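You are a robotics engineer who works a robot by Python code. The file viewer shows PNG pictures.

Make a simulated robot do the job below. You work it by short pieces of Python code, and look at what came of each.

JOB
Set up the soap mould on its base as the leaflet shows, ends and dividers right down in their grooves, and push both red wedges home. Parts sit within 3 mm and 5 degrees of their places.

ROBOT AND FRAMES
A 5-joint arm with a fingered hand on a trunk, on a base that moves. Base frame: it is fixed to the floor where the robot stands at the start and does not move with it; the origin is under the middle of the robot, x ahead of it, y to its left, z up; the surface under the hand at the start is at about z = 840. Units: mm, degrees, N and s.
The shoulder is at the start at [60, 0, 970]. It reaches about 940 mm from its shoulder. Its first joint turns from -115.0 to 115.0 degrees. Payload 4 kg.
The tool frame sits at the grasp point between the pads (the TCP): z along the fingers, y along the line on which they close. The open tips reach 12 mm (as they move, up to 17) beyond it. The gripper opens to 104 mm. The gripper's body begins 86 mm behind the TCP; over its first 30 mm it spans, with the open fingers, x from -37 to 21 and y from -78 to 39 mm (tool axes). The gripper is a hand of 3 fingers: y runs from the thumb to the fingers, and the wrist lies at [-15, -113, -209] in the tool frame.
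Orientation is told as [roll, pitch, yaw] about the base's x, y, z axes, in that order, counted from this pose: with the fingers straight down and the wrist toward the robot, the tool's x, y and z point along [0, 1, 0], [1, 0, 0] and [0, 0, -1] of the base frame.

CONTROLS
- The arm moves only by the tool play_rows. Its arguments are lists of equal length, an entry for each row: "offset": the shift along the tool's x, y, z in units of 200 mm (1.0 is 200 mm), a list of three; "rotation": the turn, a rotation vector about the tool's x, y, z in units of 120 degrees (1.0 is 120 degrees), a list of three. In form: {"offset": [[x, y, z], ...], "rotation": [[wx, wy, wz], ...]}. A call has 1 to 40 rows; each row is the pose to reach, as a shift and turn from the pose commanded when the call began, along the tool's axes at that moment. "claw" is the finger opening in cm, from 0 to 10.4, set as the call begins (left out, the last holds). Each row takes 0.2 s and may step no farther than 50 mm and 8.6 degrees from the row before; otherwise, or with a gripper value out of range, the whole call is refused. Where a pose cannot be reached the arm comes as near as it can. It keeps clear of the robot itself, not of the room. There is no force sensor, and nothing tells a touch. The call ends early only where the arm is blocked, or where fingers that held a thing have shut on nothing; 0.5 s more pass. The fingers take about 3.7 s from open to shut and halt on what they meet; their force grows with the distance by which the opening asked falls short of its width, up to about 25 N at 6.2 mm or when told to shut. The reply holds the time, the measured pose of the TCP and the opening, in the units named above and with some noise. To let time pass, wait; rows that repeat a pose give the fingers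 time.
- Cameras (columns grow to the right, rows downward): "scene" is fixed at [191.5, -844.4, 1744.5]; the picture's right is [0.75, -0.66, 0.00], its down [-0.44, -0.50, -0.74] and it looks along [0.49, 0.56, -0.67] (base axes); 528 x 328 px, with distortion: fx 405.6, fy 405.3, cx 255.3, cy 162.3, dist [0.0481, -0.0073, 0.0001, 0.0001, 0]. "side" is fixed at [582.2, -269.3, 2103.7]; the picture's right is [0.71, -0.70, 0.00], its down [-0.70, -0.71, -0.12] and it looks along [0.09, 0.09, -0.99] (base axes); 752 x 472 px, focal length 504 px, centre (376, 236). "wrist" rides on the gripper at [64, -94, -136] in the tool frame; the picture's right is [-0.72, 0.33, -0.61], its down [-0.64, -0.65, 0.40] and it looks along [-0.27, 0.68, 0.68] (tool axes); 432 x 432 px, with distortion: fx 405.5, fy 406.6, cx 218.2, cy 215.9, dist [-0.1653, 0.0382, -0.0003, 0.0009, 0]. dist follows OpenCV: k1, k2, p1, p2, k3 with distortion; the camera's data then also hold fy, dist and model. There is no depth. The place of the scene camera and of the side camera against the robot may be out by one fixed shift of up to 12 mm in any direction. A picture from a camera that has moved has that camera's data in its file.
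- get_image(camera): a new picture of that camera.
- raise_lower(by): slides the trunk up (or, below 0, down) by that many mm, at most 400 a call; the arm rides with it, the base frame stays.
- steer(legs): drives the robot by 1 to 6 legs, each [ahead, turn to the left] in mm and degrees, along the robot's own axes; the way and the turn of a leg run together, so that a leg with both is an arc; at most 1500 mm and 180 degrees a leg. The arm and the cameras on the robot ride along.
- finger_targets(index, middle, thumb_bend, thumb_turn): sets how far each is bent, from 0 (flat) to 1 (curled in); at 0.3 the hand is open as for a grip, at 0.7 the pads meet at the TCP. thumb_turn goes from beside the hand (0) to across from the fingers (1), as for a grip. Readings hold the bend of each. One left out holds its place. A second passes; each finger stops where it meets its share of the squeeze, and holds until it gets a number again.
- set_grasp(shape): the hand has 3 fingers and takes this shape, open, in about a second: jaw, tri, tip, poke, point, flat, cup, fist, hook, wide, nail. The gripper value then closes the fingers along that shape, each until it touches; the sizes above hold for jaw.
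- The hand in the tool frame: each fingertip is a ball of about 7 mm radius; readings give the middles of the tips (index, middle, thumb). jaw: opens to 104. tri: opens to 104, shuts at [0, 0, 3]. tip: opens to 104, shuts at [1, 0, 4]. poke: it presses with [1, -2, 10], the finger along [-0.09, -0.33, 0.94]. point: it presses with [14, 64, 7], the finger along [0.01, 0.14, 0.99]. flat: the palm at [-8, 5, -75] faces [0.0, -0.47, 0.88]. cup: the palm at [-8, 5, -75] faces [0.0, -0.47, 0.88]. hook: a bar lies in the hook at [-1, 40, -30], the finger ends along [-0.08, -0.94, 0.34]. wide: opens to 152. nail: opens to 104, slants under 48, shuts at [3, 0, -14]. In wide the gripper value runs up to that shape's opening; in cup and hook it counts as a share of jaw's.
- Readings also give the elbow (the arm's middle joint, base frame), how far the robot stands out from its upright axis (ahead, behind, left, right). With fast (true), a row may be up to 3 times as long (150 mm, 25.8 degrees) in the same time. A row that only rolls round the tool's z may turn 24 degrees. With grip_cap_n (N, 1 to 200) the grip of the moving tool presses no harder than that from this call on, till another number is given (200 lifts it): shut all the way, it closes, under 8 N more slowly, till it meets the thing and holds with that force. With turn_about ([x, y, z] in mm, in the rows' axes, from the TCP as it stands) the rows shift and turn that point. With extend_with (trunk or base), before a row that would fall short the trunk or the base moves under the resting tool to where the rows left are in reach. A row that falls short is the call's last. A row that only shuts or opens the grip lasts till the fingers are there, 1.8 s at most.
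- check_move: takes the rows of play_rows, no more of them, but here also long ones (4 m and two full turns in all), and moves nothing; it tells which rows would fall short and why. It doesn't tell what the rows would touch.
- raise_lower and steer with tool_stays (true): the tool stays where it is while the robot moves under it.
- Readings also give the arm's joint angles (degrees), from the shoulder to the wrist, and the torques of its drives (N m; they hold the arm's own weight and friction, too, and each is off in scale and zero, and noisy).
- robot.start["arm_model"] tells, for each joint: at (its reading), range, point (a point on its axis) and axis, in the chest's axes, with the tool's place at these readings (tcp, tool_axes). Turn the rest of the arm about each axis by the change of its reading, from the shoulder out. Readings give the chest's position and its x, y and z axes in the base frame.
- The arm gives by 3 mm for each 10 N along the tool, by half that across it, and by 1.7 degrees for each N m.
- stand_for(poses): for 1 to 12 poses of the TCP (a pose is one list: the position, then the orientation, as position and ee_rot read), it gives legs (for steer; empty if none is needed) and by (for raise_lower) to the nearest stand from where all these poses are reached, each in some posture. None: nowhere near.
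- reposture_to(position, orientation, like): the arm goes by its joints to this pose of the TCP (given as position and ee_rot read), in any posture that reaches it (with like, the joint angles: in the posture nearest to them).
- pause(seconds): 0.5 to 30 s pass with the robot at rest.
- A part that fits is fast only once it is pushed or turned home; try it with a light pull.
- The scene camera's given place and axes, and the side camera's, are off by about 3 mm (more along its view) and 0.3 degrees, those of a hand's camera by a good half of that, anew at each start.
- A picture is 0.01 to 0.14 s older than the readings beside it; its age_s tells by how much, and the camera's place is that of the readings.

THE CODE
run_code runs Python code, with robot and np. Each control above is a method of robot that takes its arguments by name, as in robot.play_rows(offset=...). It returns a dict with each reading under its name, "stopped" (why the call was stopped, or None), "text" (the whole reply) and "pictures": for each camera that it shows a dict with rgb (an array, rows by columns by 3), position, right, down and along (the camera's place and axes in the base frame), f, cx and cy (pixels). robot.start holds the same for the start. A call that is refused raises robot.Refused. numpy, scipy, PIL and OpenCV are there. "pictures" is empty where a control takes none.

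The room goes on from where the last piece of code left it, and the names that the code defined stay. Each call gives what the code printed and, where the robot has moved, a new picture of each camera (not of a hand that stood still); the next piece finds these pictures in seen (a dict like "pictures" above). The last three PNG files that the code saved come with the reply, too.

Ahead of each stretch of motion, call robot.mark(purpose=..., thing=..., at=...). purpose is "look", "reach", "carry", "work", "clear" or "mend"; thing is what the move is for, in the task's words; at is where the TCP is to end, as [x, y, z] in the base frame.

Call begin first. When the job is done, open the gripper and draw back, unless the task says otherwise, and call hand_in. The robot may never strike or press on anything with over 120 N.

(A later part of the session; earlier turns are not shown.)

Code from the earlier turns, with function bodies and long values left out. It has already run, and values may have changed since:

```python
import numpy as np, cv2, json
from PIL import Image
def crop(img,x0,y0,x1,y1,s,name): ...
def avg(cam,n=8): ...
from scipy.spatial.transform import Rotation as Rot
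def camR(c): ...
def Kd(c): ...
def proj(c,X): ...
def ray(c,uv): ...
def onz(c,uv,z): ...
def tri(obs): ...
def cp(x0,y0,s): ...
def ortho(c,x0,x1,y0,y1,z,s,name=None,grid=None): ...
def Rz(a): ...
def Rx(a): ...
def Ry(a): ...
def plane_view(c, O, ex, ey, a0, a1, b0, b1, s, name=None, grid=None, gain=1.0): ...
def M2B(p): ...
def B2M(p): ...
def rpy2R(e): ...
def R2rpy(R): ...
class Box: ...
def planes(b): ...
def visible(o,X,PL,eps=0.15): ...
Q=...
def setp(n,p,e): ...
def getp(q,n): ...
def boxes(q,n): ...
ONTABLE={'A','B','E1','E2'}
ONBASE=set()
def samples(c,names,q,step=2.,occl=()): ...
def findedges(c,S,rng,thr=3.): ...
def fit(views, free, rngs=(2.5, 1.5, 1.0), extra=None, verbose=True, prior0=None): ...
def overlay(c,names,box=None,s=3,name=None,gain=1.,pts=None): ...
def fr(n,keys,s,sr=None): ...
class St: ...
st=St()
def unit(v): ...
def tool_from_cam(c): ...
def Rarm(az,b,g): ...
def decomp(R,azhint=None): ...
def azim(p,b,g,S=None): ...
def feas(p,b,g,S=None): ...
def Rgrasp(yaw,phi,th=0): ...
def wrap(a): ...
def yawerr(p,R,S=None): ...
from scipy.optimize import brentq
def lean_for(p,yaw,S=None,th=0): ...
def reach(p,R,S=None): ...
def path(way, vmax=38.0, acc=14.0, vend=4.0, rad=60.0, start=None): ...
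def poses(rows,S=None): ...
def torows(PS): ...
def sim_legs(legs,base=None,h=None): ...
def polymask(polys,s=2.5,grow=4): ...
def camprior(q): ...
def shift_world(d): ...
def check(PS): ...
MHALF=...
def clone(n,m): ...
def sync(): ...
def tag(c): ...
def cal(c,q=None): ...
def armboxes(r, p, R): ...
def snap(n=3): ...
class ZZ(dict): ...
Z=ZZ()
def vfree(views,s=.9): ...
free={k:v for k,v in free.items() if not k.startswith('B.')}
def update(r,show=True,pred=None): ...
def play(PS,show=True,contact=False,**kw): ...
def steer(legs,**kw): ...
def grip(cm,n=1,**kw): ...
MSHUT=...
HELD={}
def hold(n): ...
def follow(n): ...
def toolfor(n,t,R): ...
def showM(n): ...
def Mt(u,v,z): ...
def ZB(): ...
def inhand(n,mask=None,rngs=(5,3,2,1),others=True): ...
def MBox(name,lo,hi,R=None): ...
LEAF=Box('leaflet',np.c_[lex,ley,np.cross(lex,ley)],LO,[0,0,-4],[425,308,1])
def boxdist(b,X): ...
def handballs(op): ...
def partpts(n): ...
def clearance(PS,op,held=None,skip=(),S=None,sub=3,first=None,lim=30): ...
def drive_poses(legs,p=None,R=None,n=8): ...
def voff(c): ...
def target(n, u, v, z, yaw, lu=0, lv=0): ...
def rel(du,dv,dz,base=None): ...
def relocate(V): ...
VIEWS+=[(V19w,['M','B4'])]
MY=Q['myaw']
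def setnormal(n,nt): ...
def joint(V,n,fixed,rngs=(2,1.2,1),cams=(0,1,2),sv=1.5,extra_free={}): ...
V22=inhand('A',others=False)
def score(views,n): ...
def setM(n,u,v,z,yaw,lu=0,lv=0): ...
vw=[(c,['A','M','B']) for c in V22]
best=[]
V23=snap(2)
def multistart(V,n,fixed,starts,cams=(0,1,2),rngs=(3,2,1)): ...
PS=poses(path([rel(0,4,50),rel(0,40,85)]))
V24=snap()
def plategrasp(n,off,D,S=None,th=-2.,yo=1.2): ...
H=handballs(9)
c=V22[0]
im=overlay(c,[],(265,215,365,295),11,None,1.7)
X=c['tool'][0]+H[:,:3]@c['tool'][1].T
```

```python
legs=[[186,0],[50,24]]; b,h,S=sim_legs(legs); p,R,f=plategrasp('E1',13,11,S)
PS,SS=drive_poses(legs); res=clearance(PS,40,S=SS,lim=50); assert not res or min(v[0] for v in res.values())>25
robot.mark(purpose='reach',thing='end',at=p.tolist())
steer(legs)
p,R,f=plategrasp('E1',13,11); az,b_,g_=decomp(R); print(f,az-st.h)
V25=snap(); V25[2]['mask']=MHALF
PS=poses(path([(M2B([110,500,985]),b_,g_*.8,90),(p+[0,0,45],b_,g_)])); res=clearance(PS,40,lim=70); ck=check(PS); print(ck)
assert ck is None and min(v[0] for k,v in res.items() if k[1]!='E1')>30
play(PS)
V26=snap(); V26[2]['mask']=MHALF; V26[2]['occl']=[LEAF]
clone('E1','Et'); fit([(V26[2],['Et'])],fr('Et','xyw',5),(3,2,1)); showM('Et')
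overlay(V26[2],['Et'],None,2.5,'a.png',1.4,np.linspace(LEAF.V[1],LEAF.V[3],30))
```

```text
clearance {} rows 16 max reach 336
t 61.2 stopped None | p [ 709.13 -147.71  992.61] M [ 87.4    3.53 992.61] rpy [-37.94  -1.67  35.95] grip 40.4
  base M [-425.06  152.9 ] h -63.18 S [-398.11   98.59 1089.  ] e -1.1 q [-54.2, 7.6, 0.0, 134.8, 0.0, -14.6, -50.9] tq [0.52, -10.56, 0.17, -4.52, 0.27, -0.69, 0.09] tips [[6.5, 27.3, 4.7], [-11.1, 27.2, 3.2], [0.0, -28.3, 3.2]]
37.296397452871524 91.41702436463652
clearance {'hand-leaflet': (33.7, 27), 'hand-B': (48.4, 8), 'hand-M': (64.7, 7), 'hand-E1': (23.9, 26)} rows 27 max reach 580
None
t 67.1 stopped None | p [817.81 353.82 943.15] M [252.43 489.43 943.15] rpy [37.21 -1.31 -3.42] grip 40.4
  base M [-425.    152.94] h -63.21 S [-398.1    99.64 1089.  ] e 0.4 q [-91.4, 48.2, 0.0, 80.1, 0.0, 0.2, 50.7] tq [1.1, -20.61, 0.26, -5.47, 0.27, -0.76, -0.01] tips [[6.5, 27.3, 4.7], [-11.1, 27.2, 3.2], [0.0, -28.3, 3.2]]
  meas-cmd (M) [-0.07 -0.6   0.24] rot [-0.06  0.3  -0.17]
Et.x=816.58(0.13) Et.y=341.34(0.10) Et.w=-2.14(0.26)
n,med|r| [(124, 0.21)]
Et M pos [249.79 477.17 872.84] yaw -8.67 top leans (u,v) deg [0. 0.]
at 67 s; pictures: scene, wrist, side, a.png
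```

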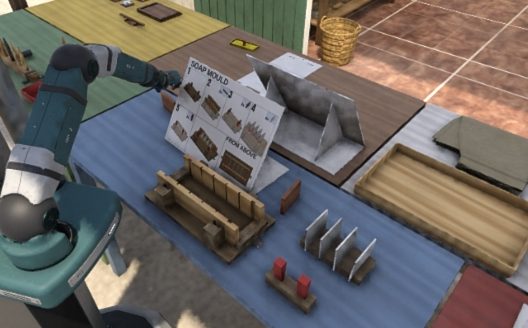

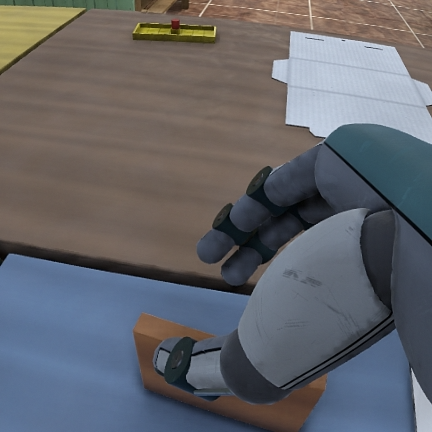

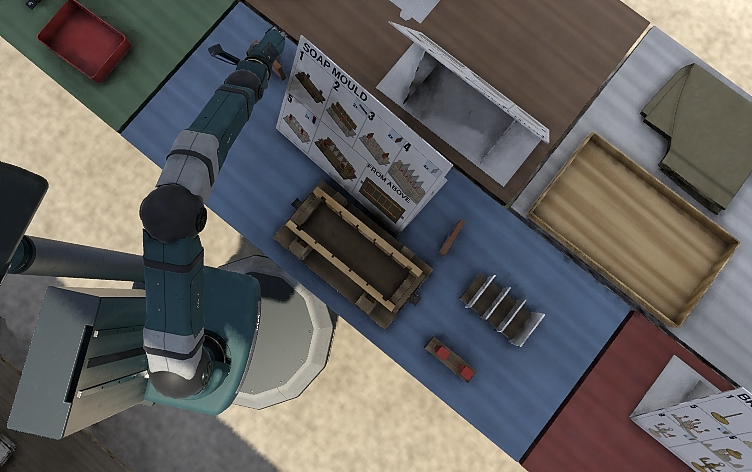

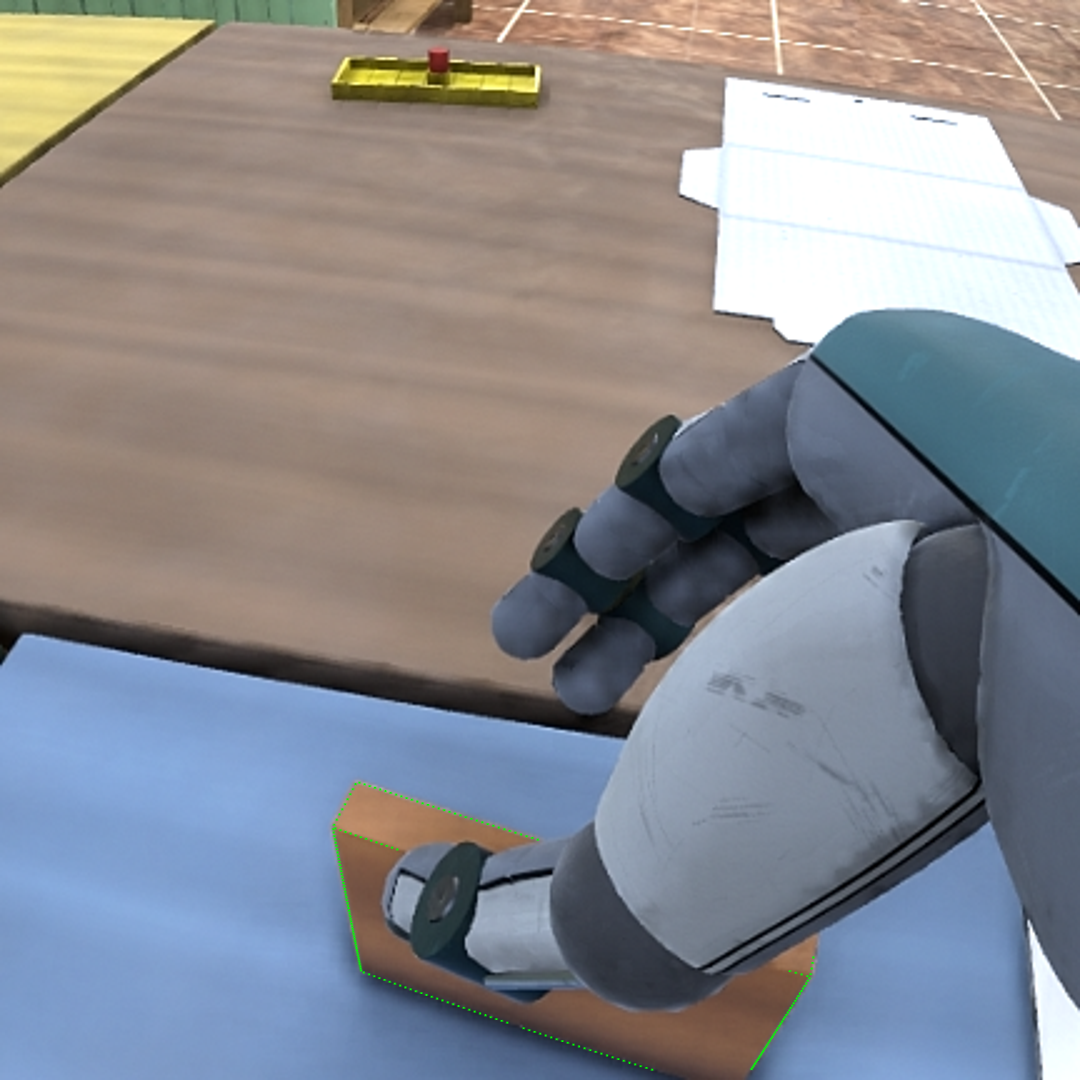

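```python
MHALF=polymask([[(488,612),(535,550),(570,503),(615,475),(672,408),(810,355),(870,305),(1080,350),(1080,1000),(990,825),(730,980),(660,1015),(530,1005),(410,955),(378,905),(415,843),(550,835),(595,820),(620,750),(660,680),(595,718),(550,680),(500,652)]],grow=3)
V26[2]['mask']=MHALF
VIEWS+=[(V26[2],['E10'])]; free.update(vfree(VIEWS))
fit(VIEWS,free,(1.5,1),camprior,prior0=Z,verbose=False); print({k:round(Q[k],2) for k in 'zt bh mx my myaw SH EH EW ET wrist.x wrist.y wrist.z'.split()},voff(V26[2]))
relocate(V26); clone('E10','E1'); clone('E20','E2')
p,R,f=plategrasp('E1',13,11.5); az,b_,g_=decomp(R)
PS=poses(path([(p,b_,g_)],vmax=20)); clearance(PS,40,lim=50); play(PS)
V27=snap(2); V27[2]['mask']=MHALF; clone('E1','Et'); fit([(V27[2],['Et'])],fr('Et','xyw',5),(3,2,1))
if np.hypot(Q['Et.x']-Q['E1.x'],Q['Et.y']-Q['E1.y'])<2.5:
    grip(0.,grip_cap_n=14); ONTABLE.discard('E1'); Q['E1.z']=Q['zt']+Q['EH']; hold('E1'); V28=inhand('E1',others=False)
    overlay(V28[2],['E1'],None,2.5,'a.png',1.4)
    PS=poses(path([rel(-5,4,70)+(40,),(M2B([90,450,1020]),b_,g_,70),(M2B([40,230,1020]),b_,g_)],vmax=34,acc=10)); clearance(PS,12,'E1',lim=60,skip=('table',)); print(check(PS))
```

```text
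{'zt': 839.46, 'bh': 16.9, 'mx': 622.67, 'my': -161.24, 'myaw': 6.52, 'SH': 69.53, 'EH': 69.75, 'EW': 47.72, 'ET': 5.62, 'wrist.x': -1.31, 'wrist.y': -0.31, 'wrist.z': 2.86} [-0.26 -0.12 -0.09]
clearance {'hand-leaflet': (23.4, 4), 'hand-E1': (13.6, 4), 'hand-table': (43.2, 4)} rows 4 max reach 581
t 68.2 stopped None | p [818.13 353.72 897.23] M [252.74 489.3  897.23] rpy [37.26 -1.38 -3.34] grip 40.4
  base M [-424.95  152.94] h -63.21 S [-397.64   98.88 1089.  ] e -0.8 q [-91.5, 53.0, 0.0, 79.5, 0.0, -4.1, 50.6] tq [1.24, -21.01, 0.14, -5.06, 0.29, -0.76, 0.02] tips [[6.5, 27.3, 4.7], [-11.1, 27.2, 3.2], [0.0, -28.3, 3.2]]
  meas-cmd (M) [ 0.74 -0.75 -1.48] rot [ 0.15  0.19 -0.12]
Et.x=816.51(0.11) Et.y=339.51(0.08) Et.w=-1.12(0.22)
n,med|r| [(137, 0.28)]
t 70.3 stopped None | p [818.87 353.18 896.11] M [253.41 488.68 896.11] rpy [37.21 -1.37 -3.33] grip 5.9
  base M [-424.95  152.94] h -63.21 S [-397.42   98.45 1089.  ] e -1.5 q [-91.5, 53.1, 0.0, 79.4, 0.0, -4.1, 50.6] tq [0.76, -20.7, 0.12, -5.4, 0.26, -0.66, 0.04] tips [[5.9, 8.5, 4.2], [-12.3, 8.3, 4.3], [1.2, -14.5, 2.8]]
  meas-cmd (M) [ 0.67 -0.62 -1.11] rot [ 0.11  0.21 -0.11]
in hand [ -1.87  -1.63 -17.93] normal in tool [0.0039, 0.9994, 0.033] up [0.6046, 0.024, -0.7962]
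[0.114, 0.121, 0.113]
E1.x=817.19(0.13) E1.y=339.63(0.12) E1.z=908.12(0.16) E1.r=-0.01(0.14) E1.p=1.35(0.13) E1.w=-2.65(0.18)
n,med|r| [(182, 0.15)]
in hand [ -3.58  -0.6  -17.82] normal in tool [-0.0192, 0.9988, 0.045] up [0.6045, 0.0475, -0.7952]
E1 M pos [250.2  475.4  908.12] yaw -9.18 top leans (u,v) deg [ 1.33 -0.21]
clearance {'hand-leaflet': (23.9, 1), 'E1-leaflet': (54.5, 6), 'E1-B': (52.8, 17), 'E1-A': (57.6, 17)} rows 17 max reach 581
None
at 70 s; pictures: scene, wrist, side, a.png
```

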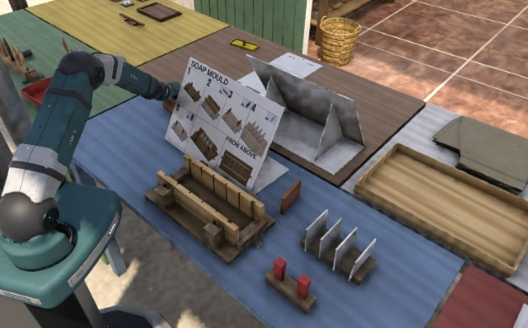

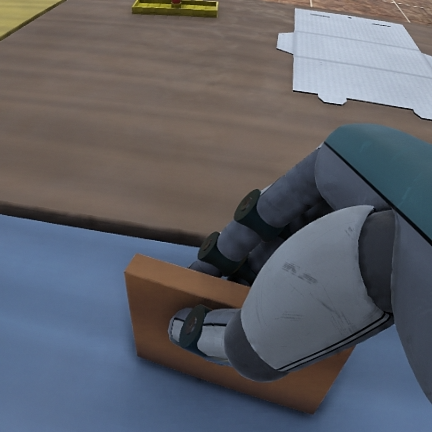

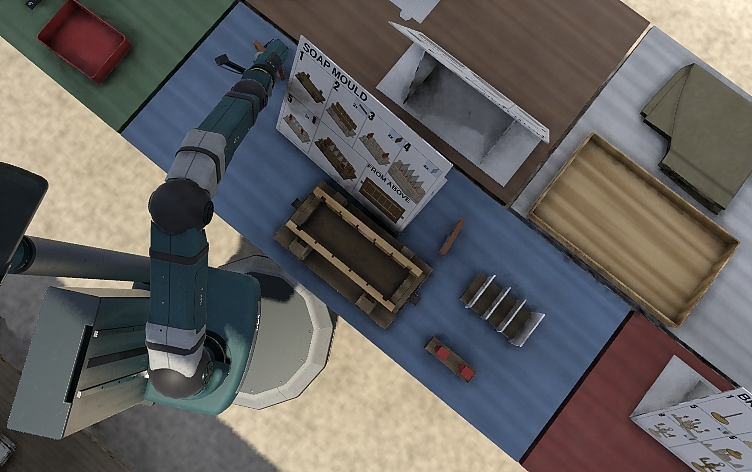

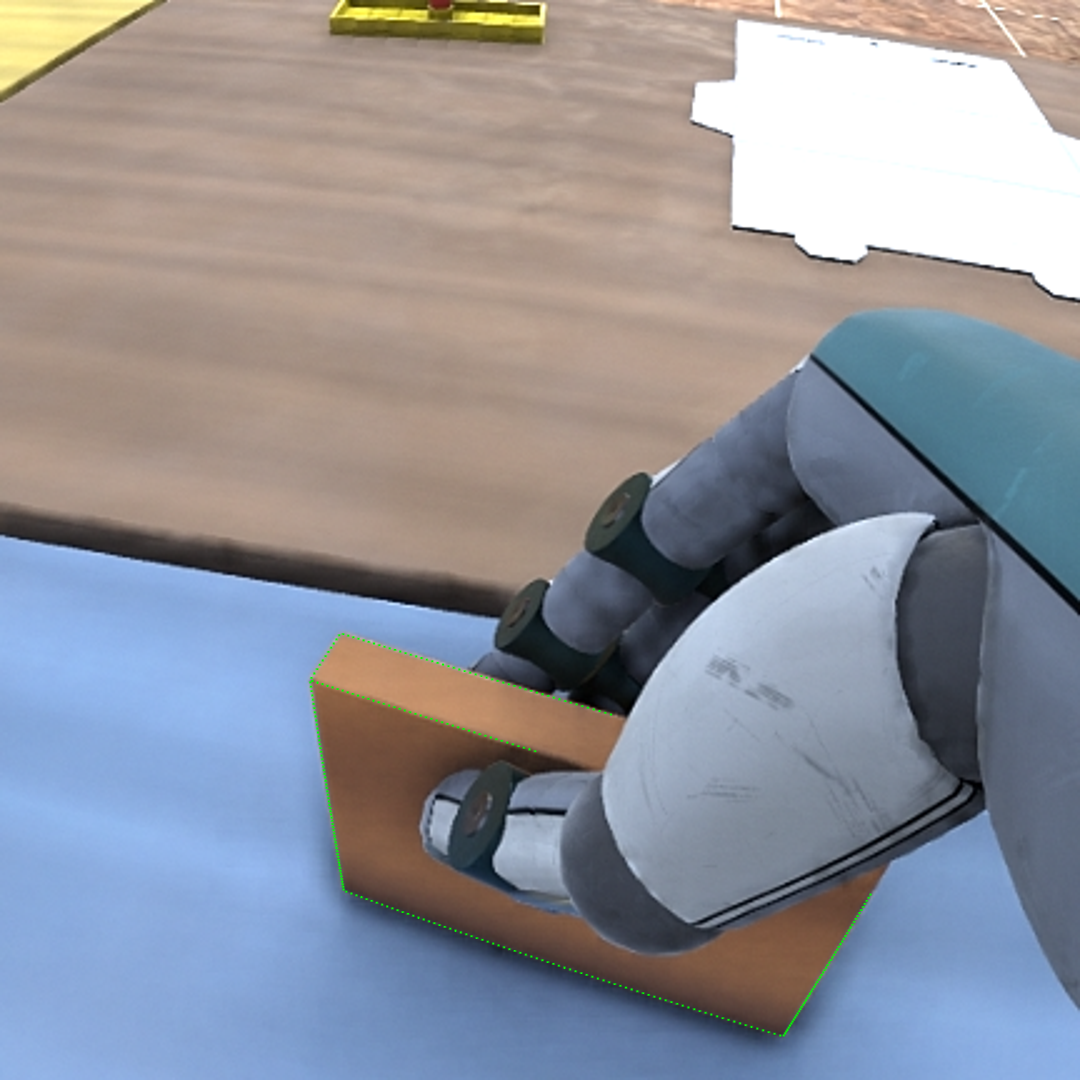

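```python
MPL=polymask([[(470,668),(497,640),(497,610),(535,575),(583,545),(595,500),(640,468),(810,350),(870,305),(1080,350),(1080,1000),(990,810),(730,935),(680,957),(600,935),(500,900),(420,848),(417,805),(445,770),(500,758),(600,768),(625,712)]],grow=3)
robot.mark(purpose='carry',thing='end',at=Mt(22,-130,914).tolist())
play(PS); V29=inhand('E1',MPL)
clone('E1','Ea'); fit([(c,['Ea']) for c in V29],{**fr('Ea','xyzrpw',5,3),'EW':.5,'ET':.5,'EH':.2,**fr(V29[2]['id'],'xyz',1)},(1.5,1),prior0=Z)
overlay(V29[2],['Ea','A','B','M'],None,2.5,'a.png',1.4)
```

```text
t 74.2 stopped None | p [ 635.91   71.78 1019.75] M [  39.63  229.91 1019.75] rpy [ 37.03  -1.28 -19.21] grip 5.3
  base M [-425.01  152.89] h -63.21 S [-397.66   97.91 1089.  ] e -2.1 q [-75.4, -1.7, 0.0, 143.2, 0.0, -12.9, 50.4] tq [1.24, -7.8, 0.17, -5.0, 0.28, -0.86, 0.01] tips [[5.7, 7.1, 3.9], [-11.0, 7.8, 3.9], [1.2, -14.5, 2.8]]
  meas-cmd (M) [-1.   -0.23 -0.66] rot [0.04 0.33 0.05]
[0.11, 0.117, 0.109]
E1.x=629.83(0.11) E1.y=58.80(0.11) E1.z=1031.24(0.17) E1.r=1.35(0.13) E1.p=0.54(0.09) E1.w=-17.77(0.16)
n,med|r| [(170, 0.15)]
in hand [ -4.44  -1.22 -17.78] normal in tool [0.0009, 0.9992, 0.0405] up [0.5832, 0.0324, -0.8117]
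E1 M pos [  32.11  217.72 1031.24] yaw -24.30 top leans (u,v) deg [-0.06 -1.45]
E1t M pos [  31.55  218.27 1031.24] yaw -22.67 top leans (u,v) deg [-0.02 -1.45]
E1t M pos [  31.76  219.94 1031.24] yaw -24.33 top leans (u,v) deg [-0.06 -1.45]
Ea.x=628.33(0.36) Ea.y=59.40(0.69) Ea.z=1031.98(1.05) Ea.r=1.36(0.14) Ea.p=0.29(0.16) Ea.w=-17.71(0.15) EW=47.52(0.23) ET=5.73(0.07) EH=69.92(0.19) v32.x=-1.13(0.55) v32.y=0.55(0.71) v32.z=0.19(0.91)
n,med|r| [(25, 0.23), (38, 0.12), (170, 0.14)]
at 74 s; pictures: scene, wrist, side, a.png
```

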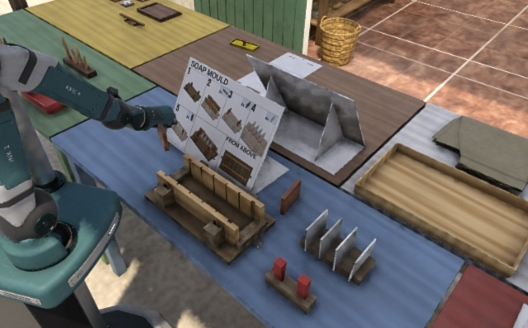

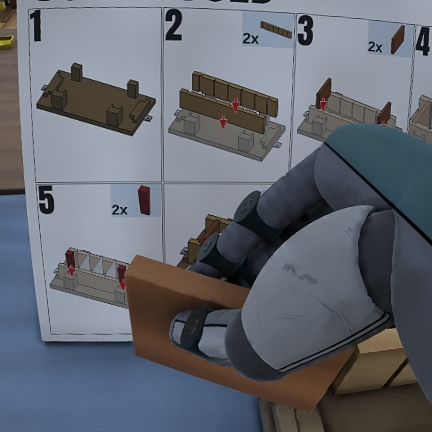

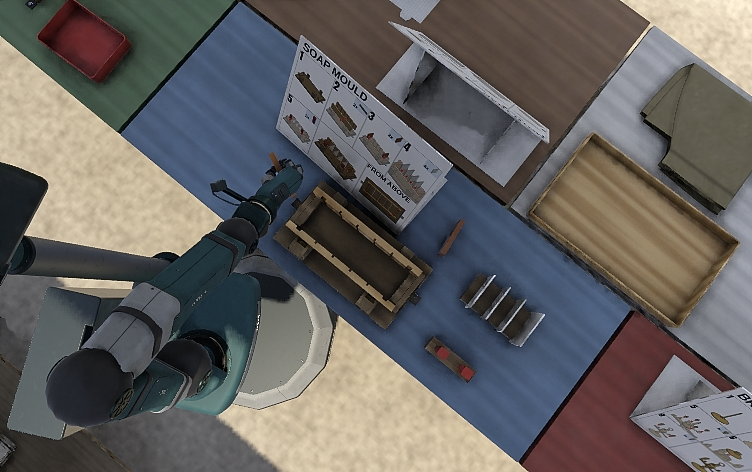

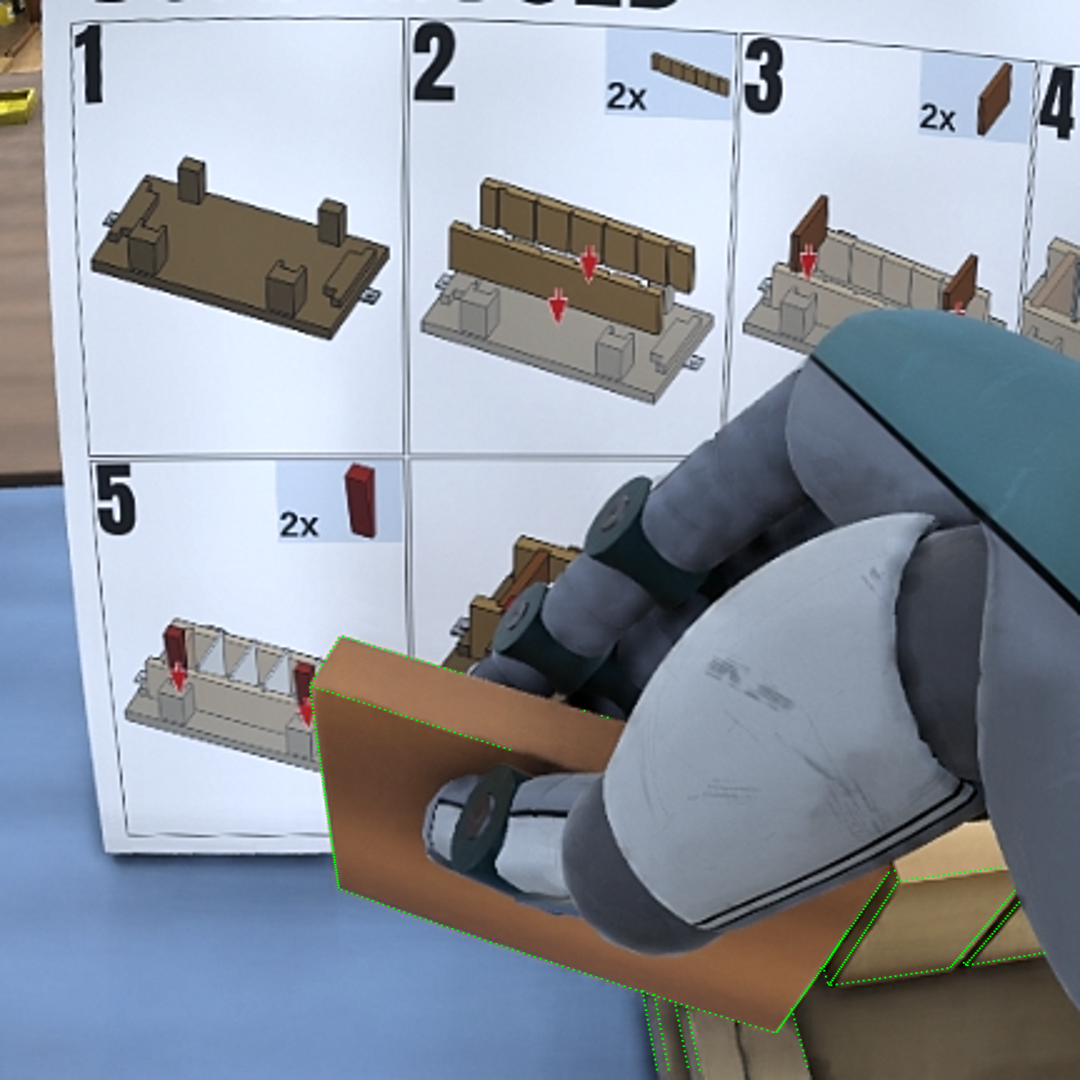

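```python
def groove(v):
    # centre and yaw of the pair of grooves at v, from the two sides as last measured
    tB,RB=getp(Q,'B'); tA,RA=getp(Q,'A'); x=Q['ST']-Q['gd']
    f=B2M(tB+RB@[x,-v,0]); n=B2M(tA+RA@[x,v,0]); return (f[0]+n[0])/2,(f[1]+n[1])/2,np.degrees(np.arctan2(f[1]-n[1],f[0]-n[0]))-90,f[0]-n[0]
MO=np.array([Q['mx'],Q['my'],0.]); MY=Q['myaw']; MR=Rz(MY)
SIDES={**fr('A','xyw',5),**fr('B','xyw',5)}; FX=['A','B','M']
vw=[(c,FX) for c in V24]+[(V26[0],FX),(V26[1],FX),(V29[0],FX),(V25[2],FX)]
fit(vw,{**SIDES,**vfree(vw)},(1.5,1),prior0=Z); showM('A'); showM('B')
gu,gv,gy,gs=groove(-130); print(gu,gv,gy,gs)
pt,Rt=toolfor('E1',Mt(gu,gv,ZB()+70),Rz(MY+gy))
d=brentq(lambda d:yawerr(pt,Rt,sim_legs([[-25,-26],[d,0]])[2]),-900,0); legs=[[-25,-26.2],[d-1,0]]; b,h,S=sim_legs(legs); print(legs,B2M(np.r_[b,0]),h-MY,B2M(S))
PS,SS=drive_poses(legs); res=clearance(PS,12,'E1',S=SS,lim=70)
assert min(v[0] for v in res.values())>20 and np.hypot(*(B2M(np.r_[b,0])[:2]-[-124,580]))>305
steer(legs); V30=inhand('E1',MPL,others=False)
w1,e=target('E1',gu,gv+10,ZB()+70+70+35,gy); w2,e=target('E1',gu,gv,ZB()+70+70+5,gy); print('yaw error',e)
PS=poses(path([w1+(30,),w2],vmax=34,acc=10)); res=clearance(PS,12,'E1',lim=40); print(check(PS))
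```

```text
A.x=580.55(0.05) A.y=-166.49(0.09) A.w=6.39(0.02) B.x=682.70(0.05) B.y=-154.18(0.07) B.w=-173.59(0.02) v27.x=-0.26(0.07) v27.y=0.10(0.07) v27.z=-0.93(0.06) v28.x=-0.33(0.11) v28.y=0.18(0.08) v28.z=-1.56(0.10)
n,med|r| [(1183, 0.18), (837, 0.18), (1031, 0.14), (1483, 0.18), (963, 0.17), (1474, 0.18), (356, 0.18)]
A M pos [-42.44  -0.44 925.93] yaw -0.13 top leans (u,v) deg [0. 0.]
B M pos [ 60.45   0.2  926.49] yaw 179.90 top leans (u,v) deg [0. 0.]
8.739253462111236 -130.11808586214892 -89.62957554280132 99.28059168132421
[[-25, -26.2], [-323.954700832094, 0]] [-434.29  500.88    0.  ] -89.39705324330373 [-433.66  440.88 1089.  ]
clearance {'E1-A': (34.4, 10), 'E1-B': (36.0, 4), 'E1-M': (51.9, 6)} rows 16 max reach 291
t 77.9 stopped None | p [ 600.31  193.75 1021.47] M [  18.08  355.24 1021.47] rpy [ 37.17  -1.75 -45.75] grip 5.5
  base M [-432.95  493.06] h -89.81 S [-432.75  433.08 1089.9 ] e 0.0 q [-75.3, -1.7, 0.0, 143.3, 0.0, -13.4, 50.2] tq [1.05, -7.98, 0.17, -4.85, 0.27, -0.82, 0.03] tips [[5.3, 6.8, 4.1], [-11.0, 7.8, 3.9], [1.2, -14.5, 2.8]]
[0.109, 0.116, 0.108]
E1.x=588.94(0.10) E1.y=185.06(0.12) E1.z=1033.46(0.17) E1.r=1.27(0.13) E1.p=0.61(0.09) E1.w=-44.98(0.13)
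n,med|r| [(168, 0.08)]
in hand [ -4.06  -1.34 -18.18] normal in tool [-0.0141, 0.9991, 0.0408] up [0.586, 0.0413, -0.8092]
E1 M pos [   5.79  347.89 1033.46] yaw -51.49 top leans (u,v) deg [-0.61 -1.26]
yaw error -0.39021993881607386
clearance {'E1-A': (5.6, 19), 'E1-B': (5.6, 19), 'E1-M': (23.5, 19)} rows 19 max reach 551
None
at 78 s; pictures: scene, wrist, side
```

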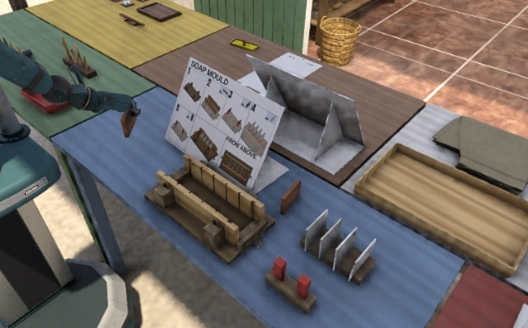

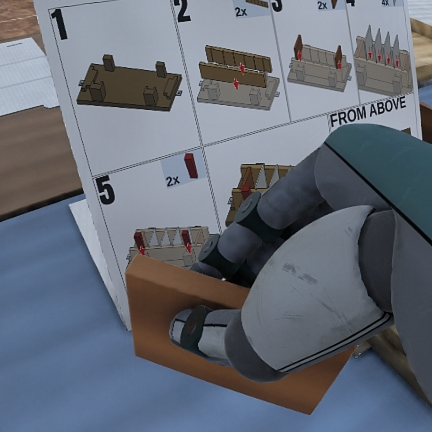

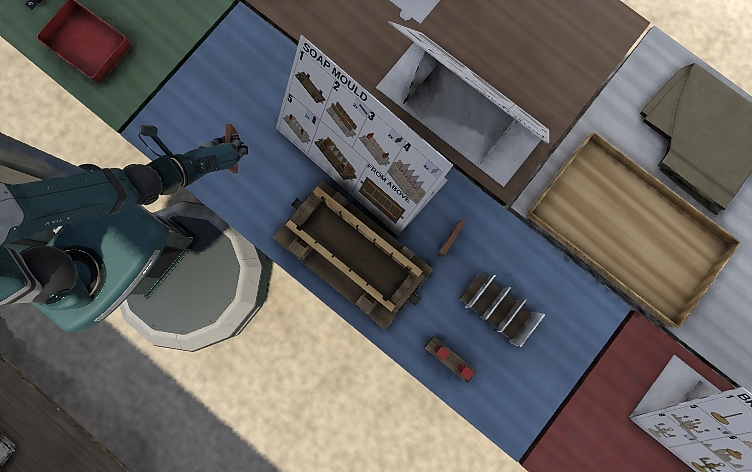

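```python
play(PS)
def corners(n,v):
    t,R=getp(Q,n); W,H=(Q['EW'],Q['EH']) if n[0]=='E' else (Q['DW'],Q['DH']); gu,gv,gy,gs=groove(v); k=np.tan(np.radians(gy+90))
    for nm,s,z in(('far bottom',1,-H),('near bottom',-1,-H),('far top',1,0),('near top',-1,0)):
        c=B2M(t+R@[0,s*W,z]); print('   %-11s edge gap %.2f  dv %.2f  above floor %.1f'%(nm,gs/2-s*(c[0]-gu),c[1]-gv-k*(c[0]-gu),c[2]-ZB()))
def look(n,v,fixed,mask=None,resync=True,pic=True,starts=None):
    V=snap(2); V[2]['mask']=MPL if mask is None else mask; follow(n); w=V[2]
    if starts: multistart(V,n,fixed,starts,cams=(2,),rngs=(4,2,1))
    else: fit([(w,[n]+fixed)],fr(n,'xyzrpw',5,3),(4,2,1),verbose=False)
    hold(n) if False else None
    t,R=getp(Q,n); w2=dict(w,occl=boxes(Q,n)); fit([(w2,fixed)],fr(w['id'],'xyz',1.5),(2.5,1.5,1),verbose=False,prior0=Z)
    for k,o in zip('xyz',voff(w)): Q[n+'.'+k]+=o
    d=joint(V,n,fixed,(1.2,1),cams=(2,)); corners(n,v)
    if resync: st.cmd=(st.p.copy(),st.cmd[1]); st.var=.1
    if pic:
        overlay(w,[n]+fixed,(30,160,400,432),3.6,'a.png',1.4)
        c0=proj(cal(V[0]),Mt(9,v,930))[0].astype(int); c1=proj(cal(V[1]),Mt(9,v,930))[0].astype(int)
        Image.fromarray(np.hstack([overlay(V[0],[n]+fixed,(c0[0]-40,c0[1]-40,c0[0]+40,c0[1]+40),8,None,1.6),overlay(V[1],[n]+fixed,(c1[0]-40,c1[1]-40,c1[0]+40,c1[1]+40),8,None,1.5)])).save('b.png')
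    return V
V31=look('E1',-130,FX)
```

```text
t 82.0 stopped None | p [ 660.56 -290.45  988.08] M [  22.98 -132.67  988.08] rpy [ 35.8   -2.35 -84.27] grip 5.4
  base M [-432.66  492.07] h -89.73 S [-431.39  432.8  1089.6 ] e 1.8 q [-35.6, 39.2, 0.0, 88.2, 0.0, 1.1, 48.3] tq [0.96, -19.13, 0.24, -5.73, 0.27, -0.85, 0.03] tips [[5.3, 6.8, 4.1], [-10.8, 6.9, 3.1], [1.2, -14.5, 2.8]]
  meas-cmd (M) [ 0.58 -0.93 -1.8 ] rot [ 0.03  0.12 -0.05]
E1.x=645.96(0.11) E1.y=-288.50(0.14) E1.z=998.91(0.22) E1.r=-0.04(0.13) E1.p=-0.21(0.10) E1.w=-83.57(0.17) v34.x=-0.44(0.04) v34.y=1.40(0.08) v34.z=-1.20(0.15)
n,med|r| [(532, 0.19)]
in hand [ -4.31  -1.46 -18.02] normal in tool [-0.0119, 0.9992, 0.0374] up [0.585, 0.0373, -0.8102]
E1 M pos [   8.7  -129.08  998.91] yaw -90.09 top leans (u,v) deg [0.04 0.21]
   far bottom  edge gap 2.21  dv 0.40  above floor 72.6
   near bottom edge gap 2.03  dv 1.16  above floor 72.7
   far top     edge gap 2.17  dv 0.66  above floor 142.5
   near top    edge gap 2.08  dv 1.41  above floor 142.6
at 82 s; pictures: scene, wrist, side, a.png, b.png
```

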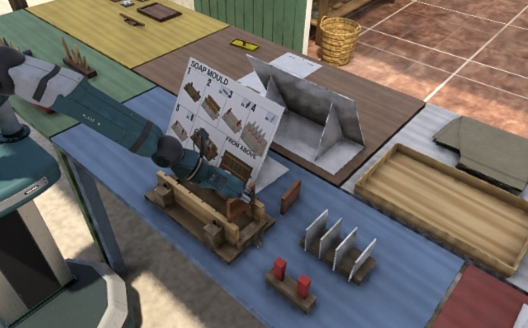

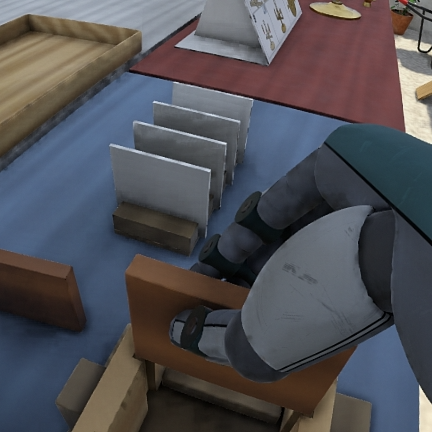

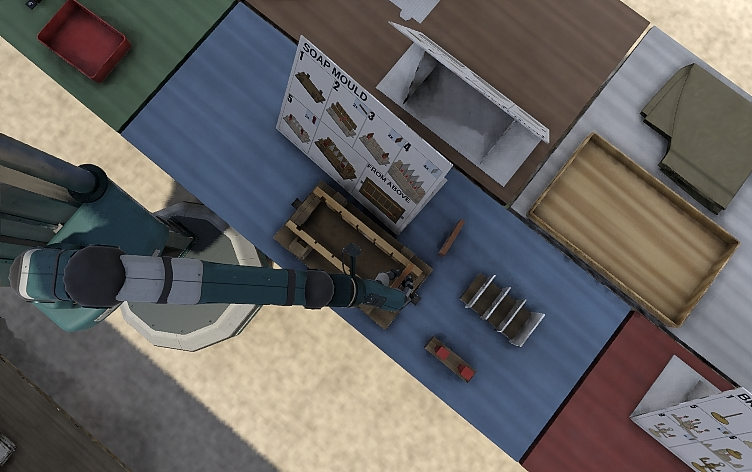

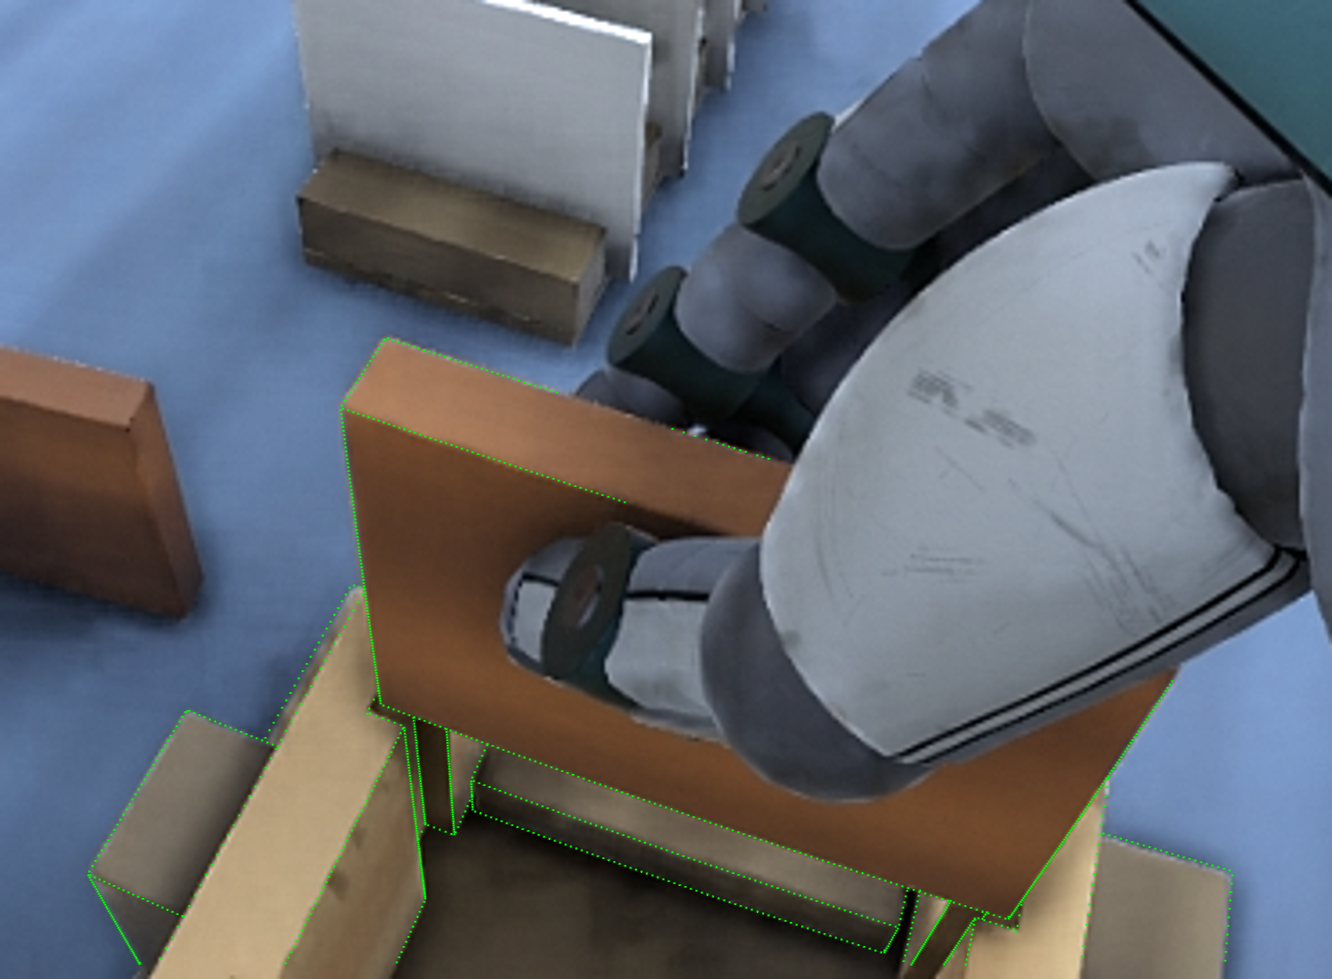

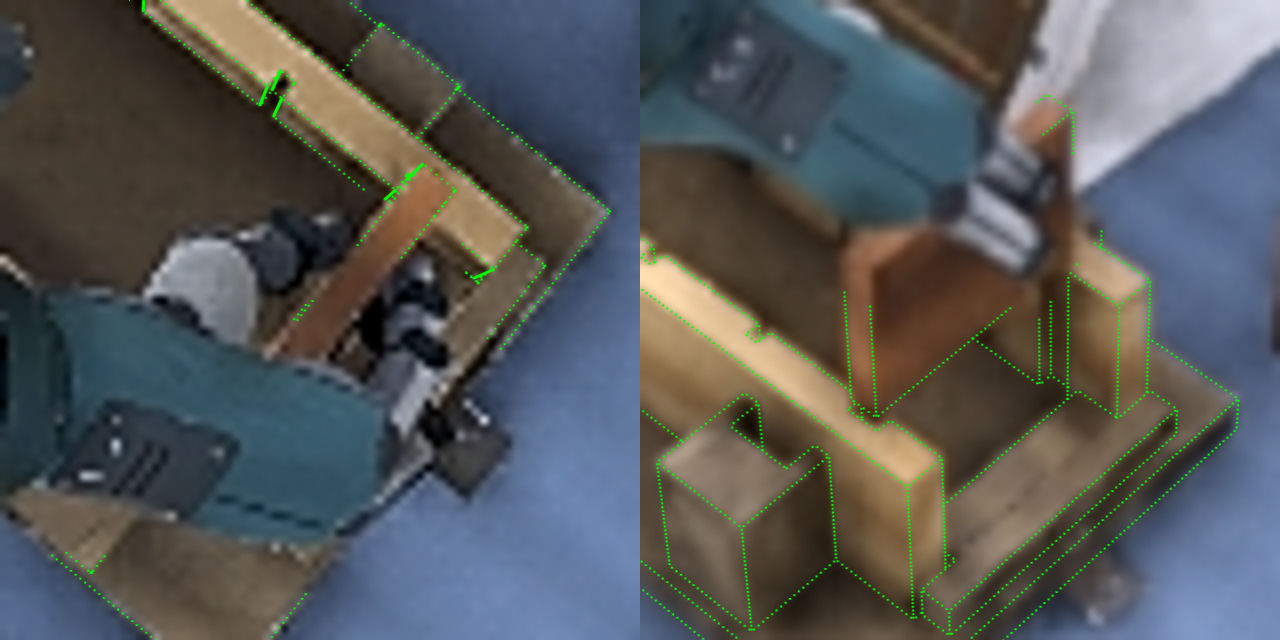

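```python
def rows(lst): return poses([np.r_[w[0],w[1],w[2]] for w in lst])
play(rows([rel(0,-.8,-.5),rel(0,-.8,-2.5),rel(0,-.8,-5),rel(0,-.8,-8)]),contact=True)
V32=look('E1',-130,FX,resync=False)
```

```text
t 83.1 stopped None | p [ 660.12 -291.19  979.35] M [  22.47 -133.36  979.35] rpy [ 35.84  -2.4  -84.27] grip 5.4
  base M [-432.66  492.12] h -89.73 S [-431.89  432.48 1089.6 ] e 0.9 q [-35.6, 40.0, 0.0, 88.2, 0.0, 0.2, 48.3] tq [0.86, -19.11, 0.17, -5.75, 0.25, -0.86, 0.03] tips [[5.3, 6.8, 4.1], [-10.8, 6.9, 3.1], [1.2, -14.5, 2.8]]
  meas-cmd (M) [-0.24 -1.32  0.47] rot [-0.03  0.07  0.01]
E1.x=646.06(0.12) E1.y=-289.46(0.14) E1.z=991.55(0.21) E1.r=0.04(0.15) E1.p=-0.26(0.10) E1.w=-83.58(0.17) v35.x=0.12(0.04) v35.y=1.17(0.07) v35.z=0.20(0.13)
n,med|r| [(535, 0.19)]
in hand [ -4.32  -1.47 -18.02] normal in tool [-0.0121, 0.9992, 0.0373] up [0.5845, 0.0373, -0.8105]
E1 M pos [   8.69 -130.04  991.55] yaw -90.10 top leans (u,v) deg [-0.04  0.26]
   far bottom  edge gap 2.11  dv -0.64  above floor 65.3
   near bottom edge gap 2.13  dv 0.15  above floor 65.2
   far top     edge gap 2.17  dv -0.32  above floor 135.2
   near top    edge gap 2.08  dv 0.47  above floor 135.2
at 83 s; pictures: scene, wrist, side, a.png, b.png
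```

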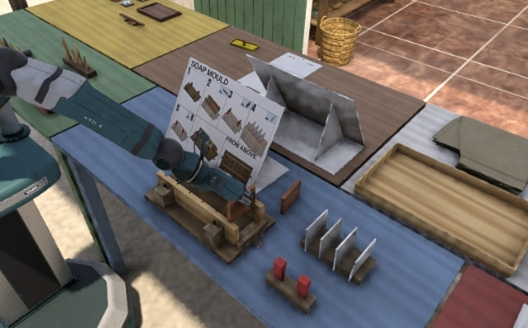

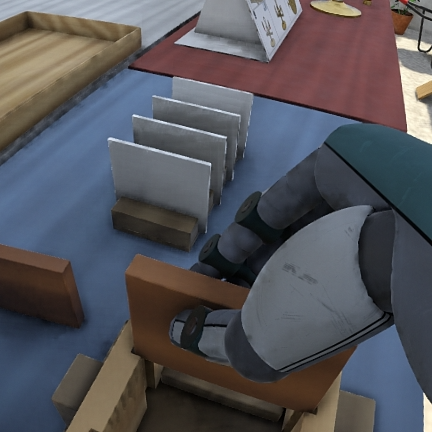

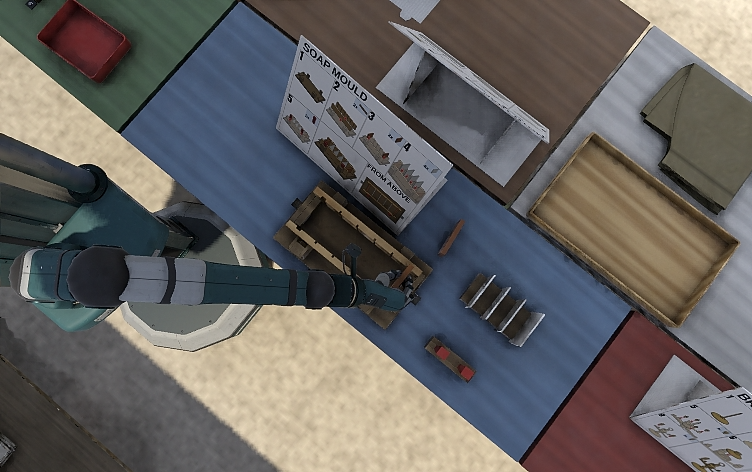

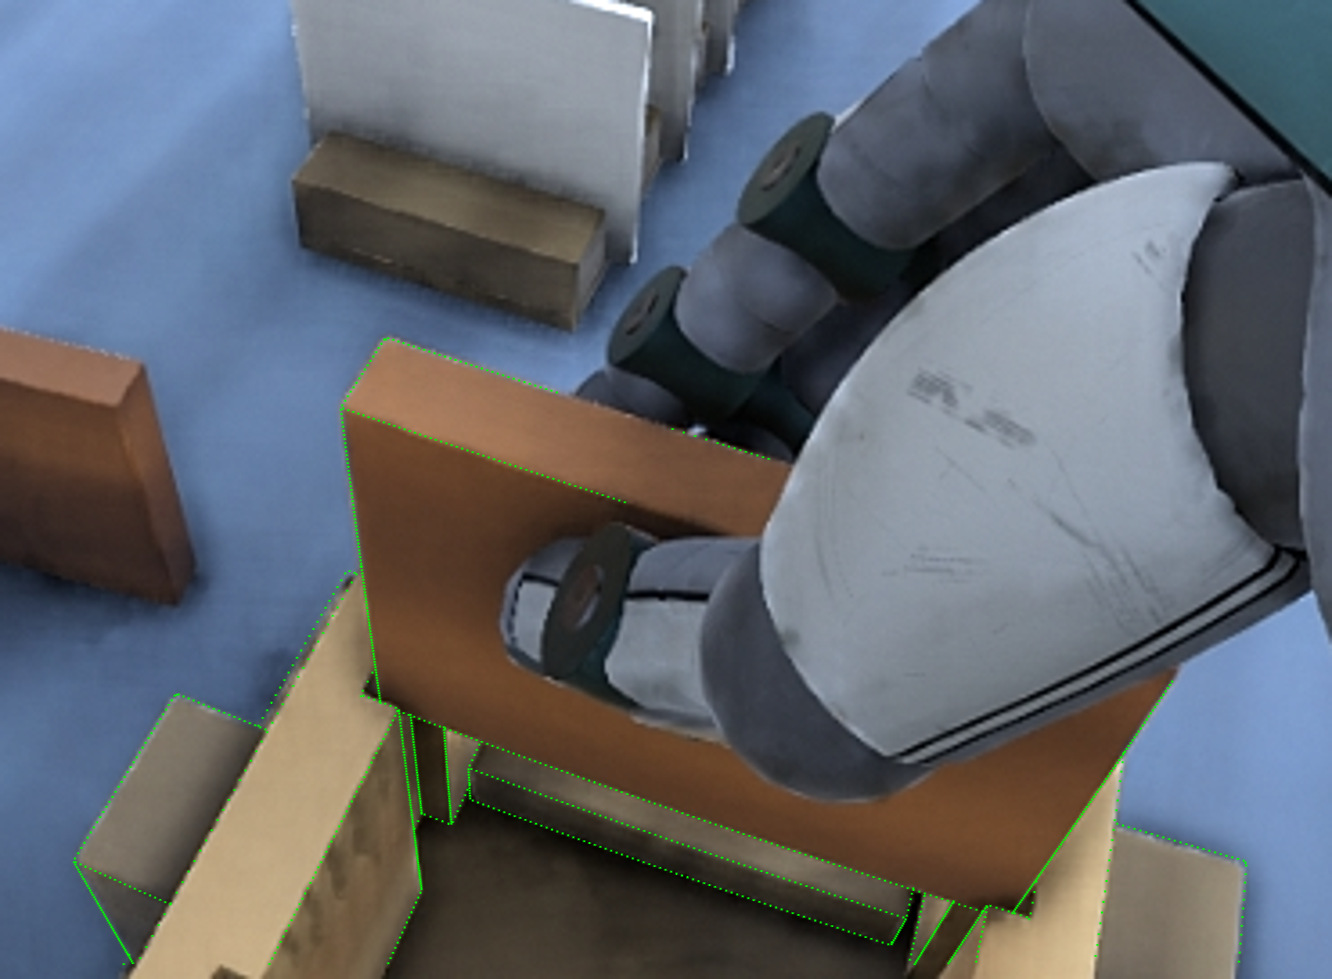

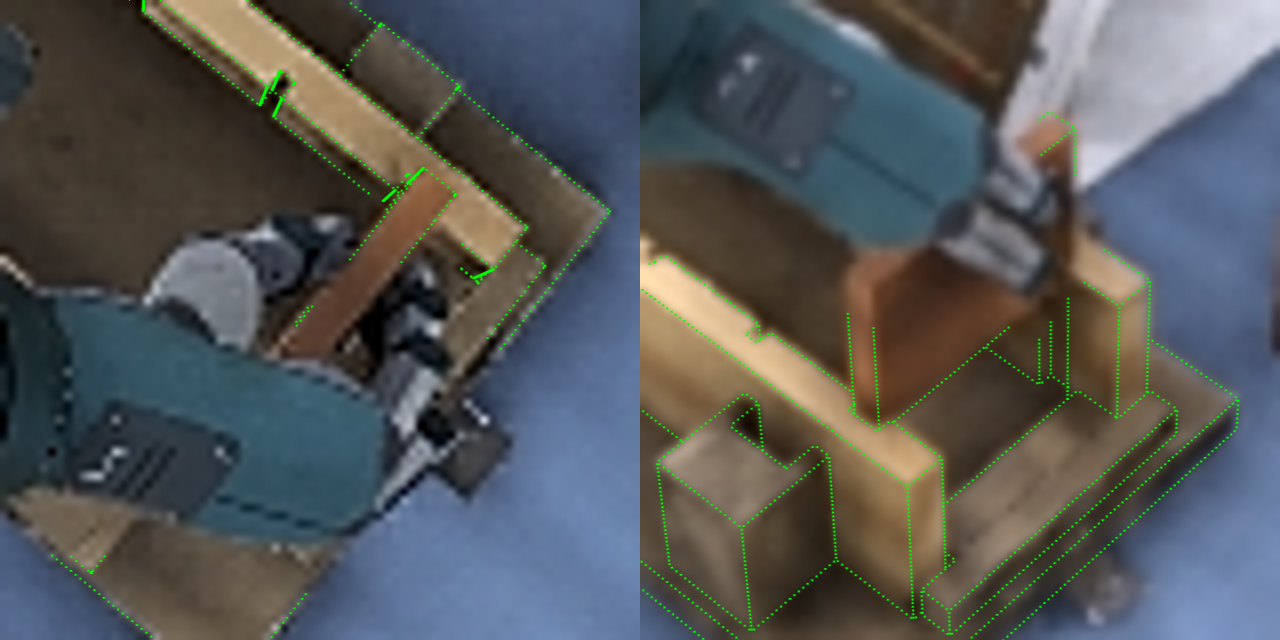

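```python
PS=poses(path([rel(0,0,-66)],vmax=12,acc=5,vend=2)); clearance(PS,10,skip=('E1',)); play(PS,contact=True)
V33=look('E1',-130,FX,resync=False)
clone('E20','E2'); 
for off in(8,13):
    p,R,f=plategrasp('E2',off,11.5,th=-2.2); print(off,f,reach(p,R),reach(p+[0,0,50],R),reach(p+[0,0,90],R),decomp(R))
```

```text
clearance {'hand-B': (15.5, 6), 'hand-A': (16.0, 8), 'hand-M': (26.9, 8)} rows 8 max reach 549
t 85.0 stopped None | p [ 659.24 -291.16  915.11] M [  21.59 -133.23  915.11] rpy [ 35.83  -2.47 -84.36] grip 5.5
  base M [-432.7   492.18] h -89.73 S [-431.34  432.96 1089.7 ] e 1.9 q [-35.5, 46.4, 0.0, 88.8, 0.0, -6.8, 48.3] tq [0.27, -19.23, 0.1, -4.86, 0.29, -0.73, 0.07] tips [[5.3, 6.8, 4.1], [-10.8, 6.9, 3.1], [1.2, -14.5, 2.8]]
  meas-cmd (M) [-1.11 -1.2   2.23] rot [-0.1   0.08 -0.13]
E1.x=644.53(0.35) E1.y=-288.46(0.38) E1.z=927.61(0.59) E1.r=0.10(1.33) E1.p=-0.48(0.20) E1.w=-83.52(0.86) v36.x=-0.33(0.03) v36.y=1.67(0.05) v36.z=-0.15(0.06)
n,med|r| [(541, 0.16)]
in hand [ -4.05  -1.89 -18.65] normal in tool [-0.0084, 0.9993, 0.0368] up [0.5835, 0.0348, -0.8114]
E1 M pos [   7.29 -128.88  927.61] yaw -90.04 top leans (u,v) deg [-0.1   0.48]
   far bottom  edge gap 3.45  dv 0.33  above floor 1.4
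   near bottom edge gap 0.80  dv 1.00  above floor 1.2
   far top     edge gap 3.57  dv 0.91  above floor 71.3
   near top    edge gap 0.67  dv 1.59  above floor 71.2
8 36.33389055668267 685.0170332554839 684.2242125205848 686.217401935298 (np.float64(-39.9604852086897), np.float64(14.370085927391003), np.float64(49.32576221398909))
13 36.74272486017074 687.3582471710863 686.4984754686217 688.4295129597864 (np.float64(-39.6977296652336), np.float64(14.611130028257975), np.float64(49.74776182829981))
at 85 s; pictures: scene, wrist, side, a.png, b.png
```

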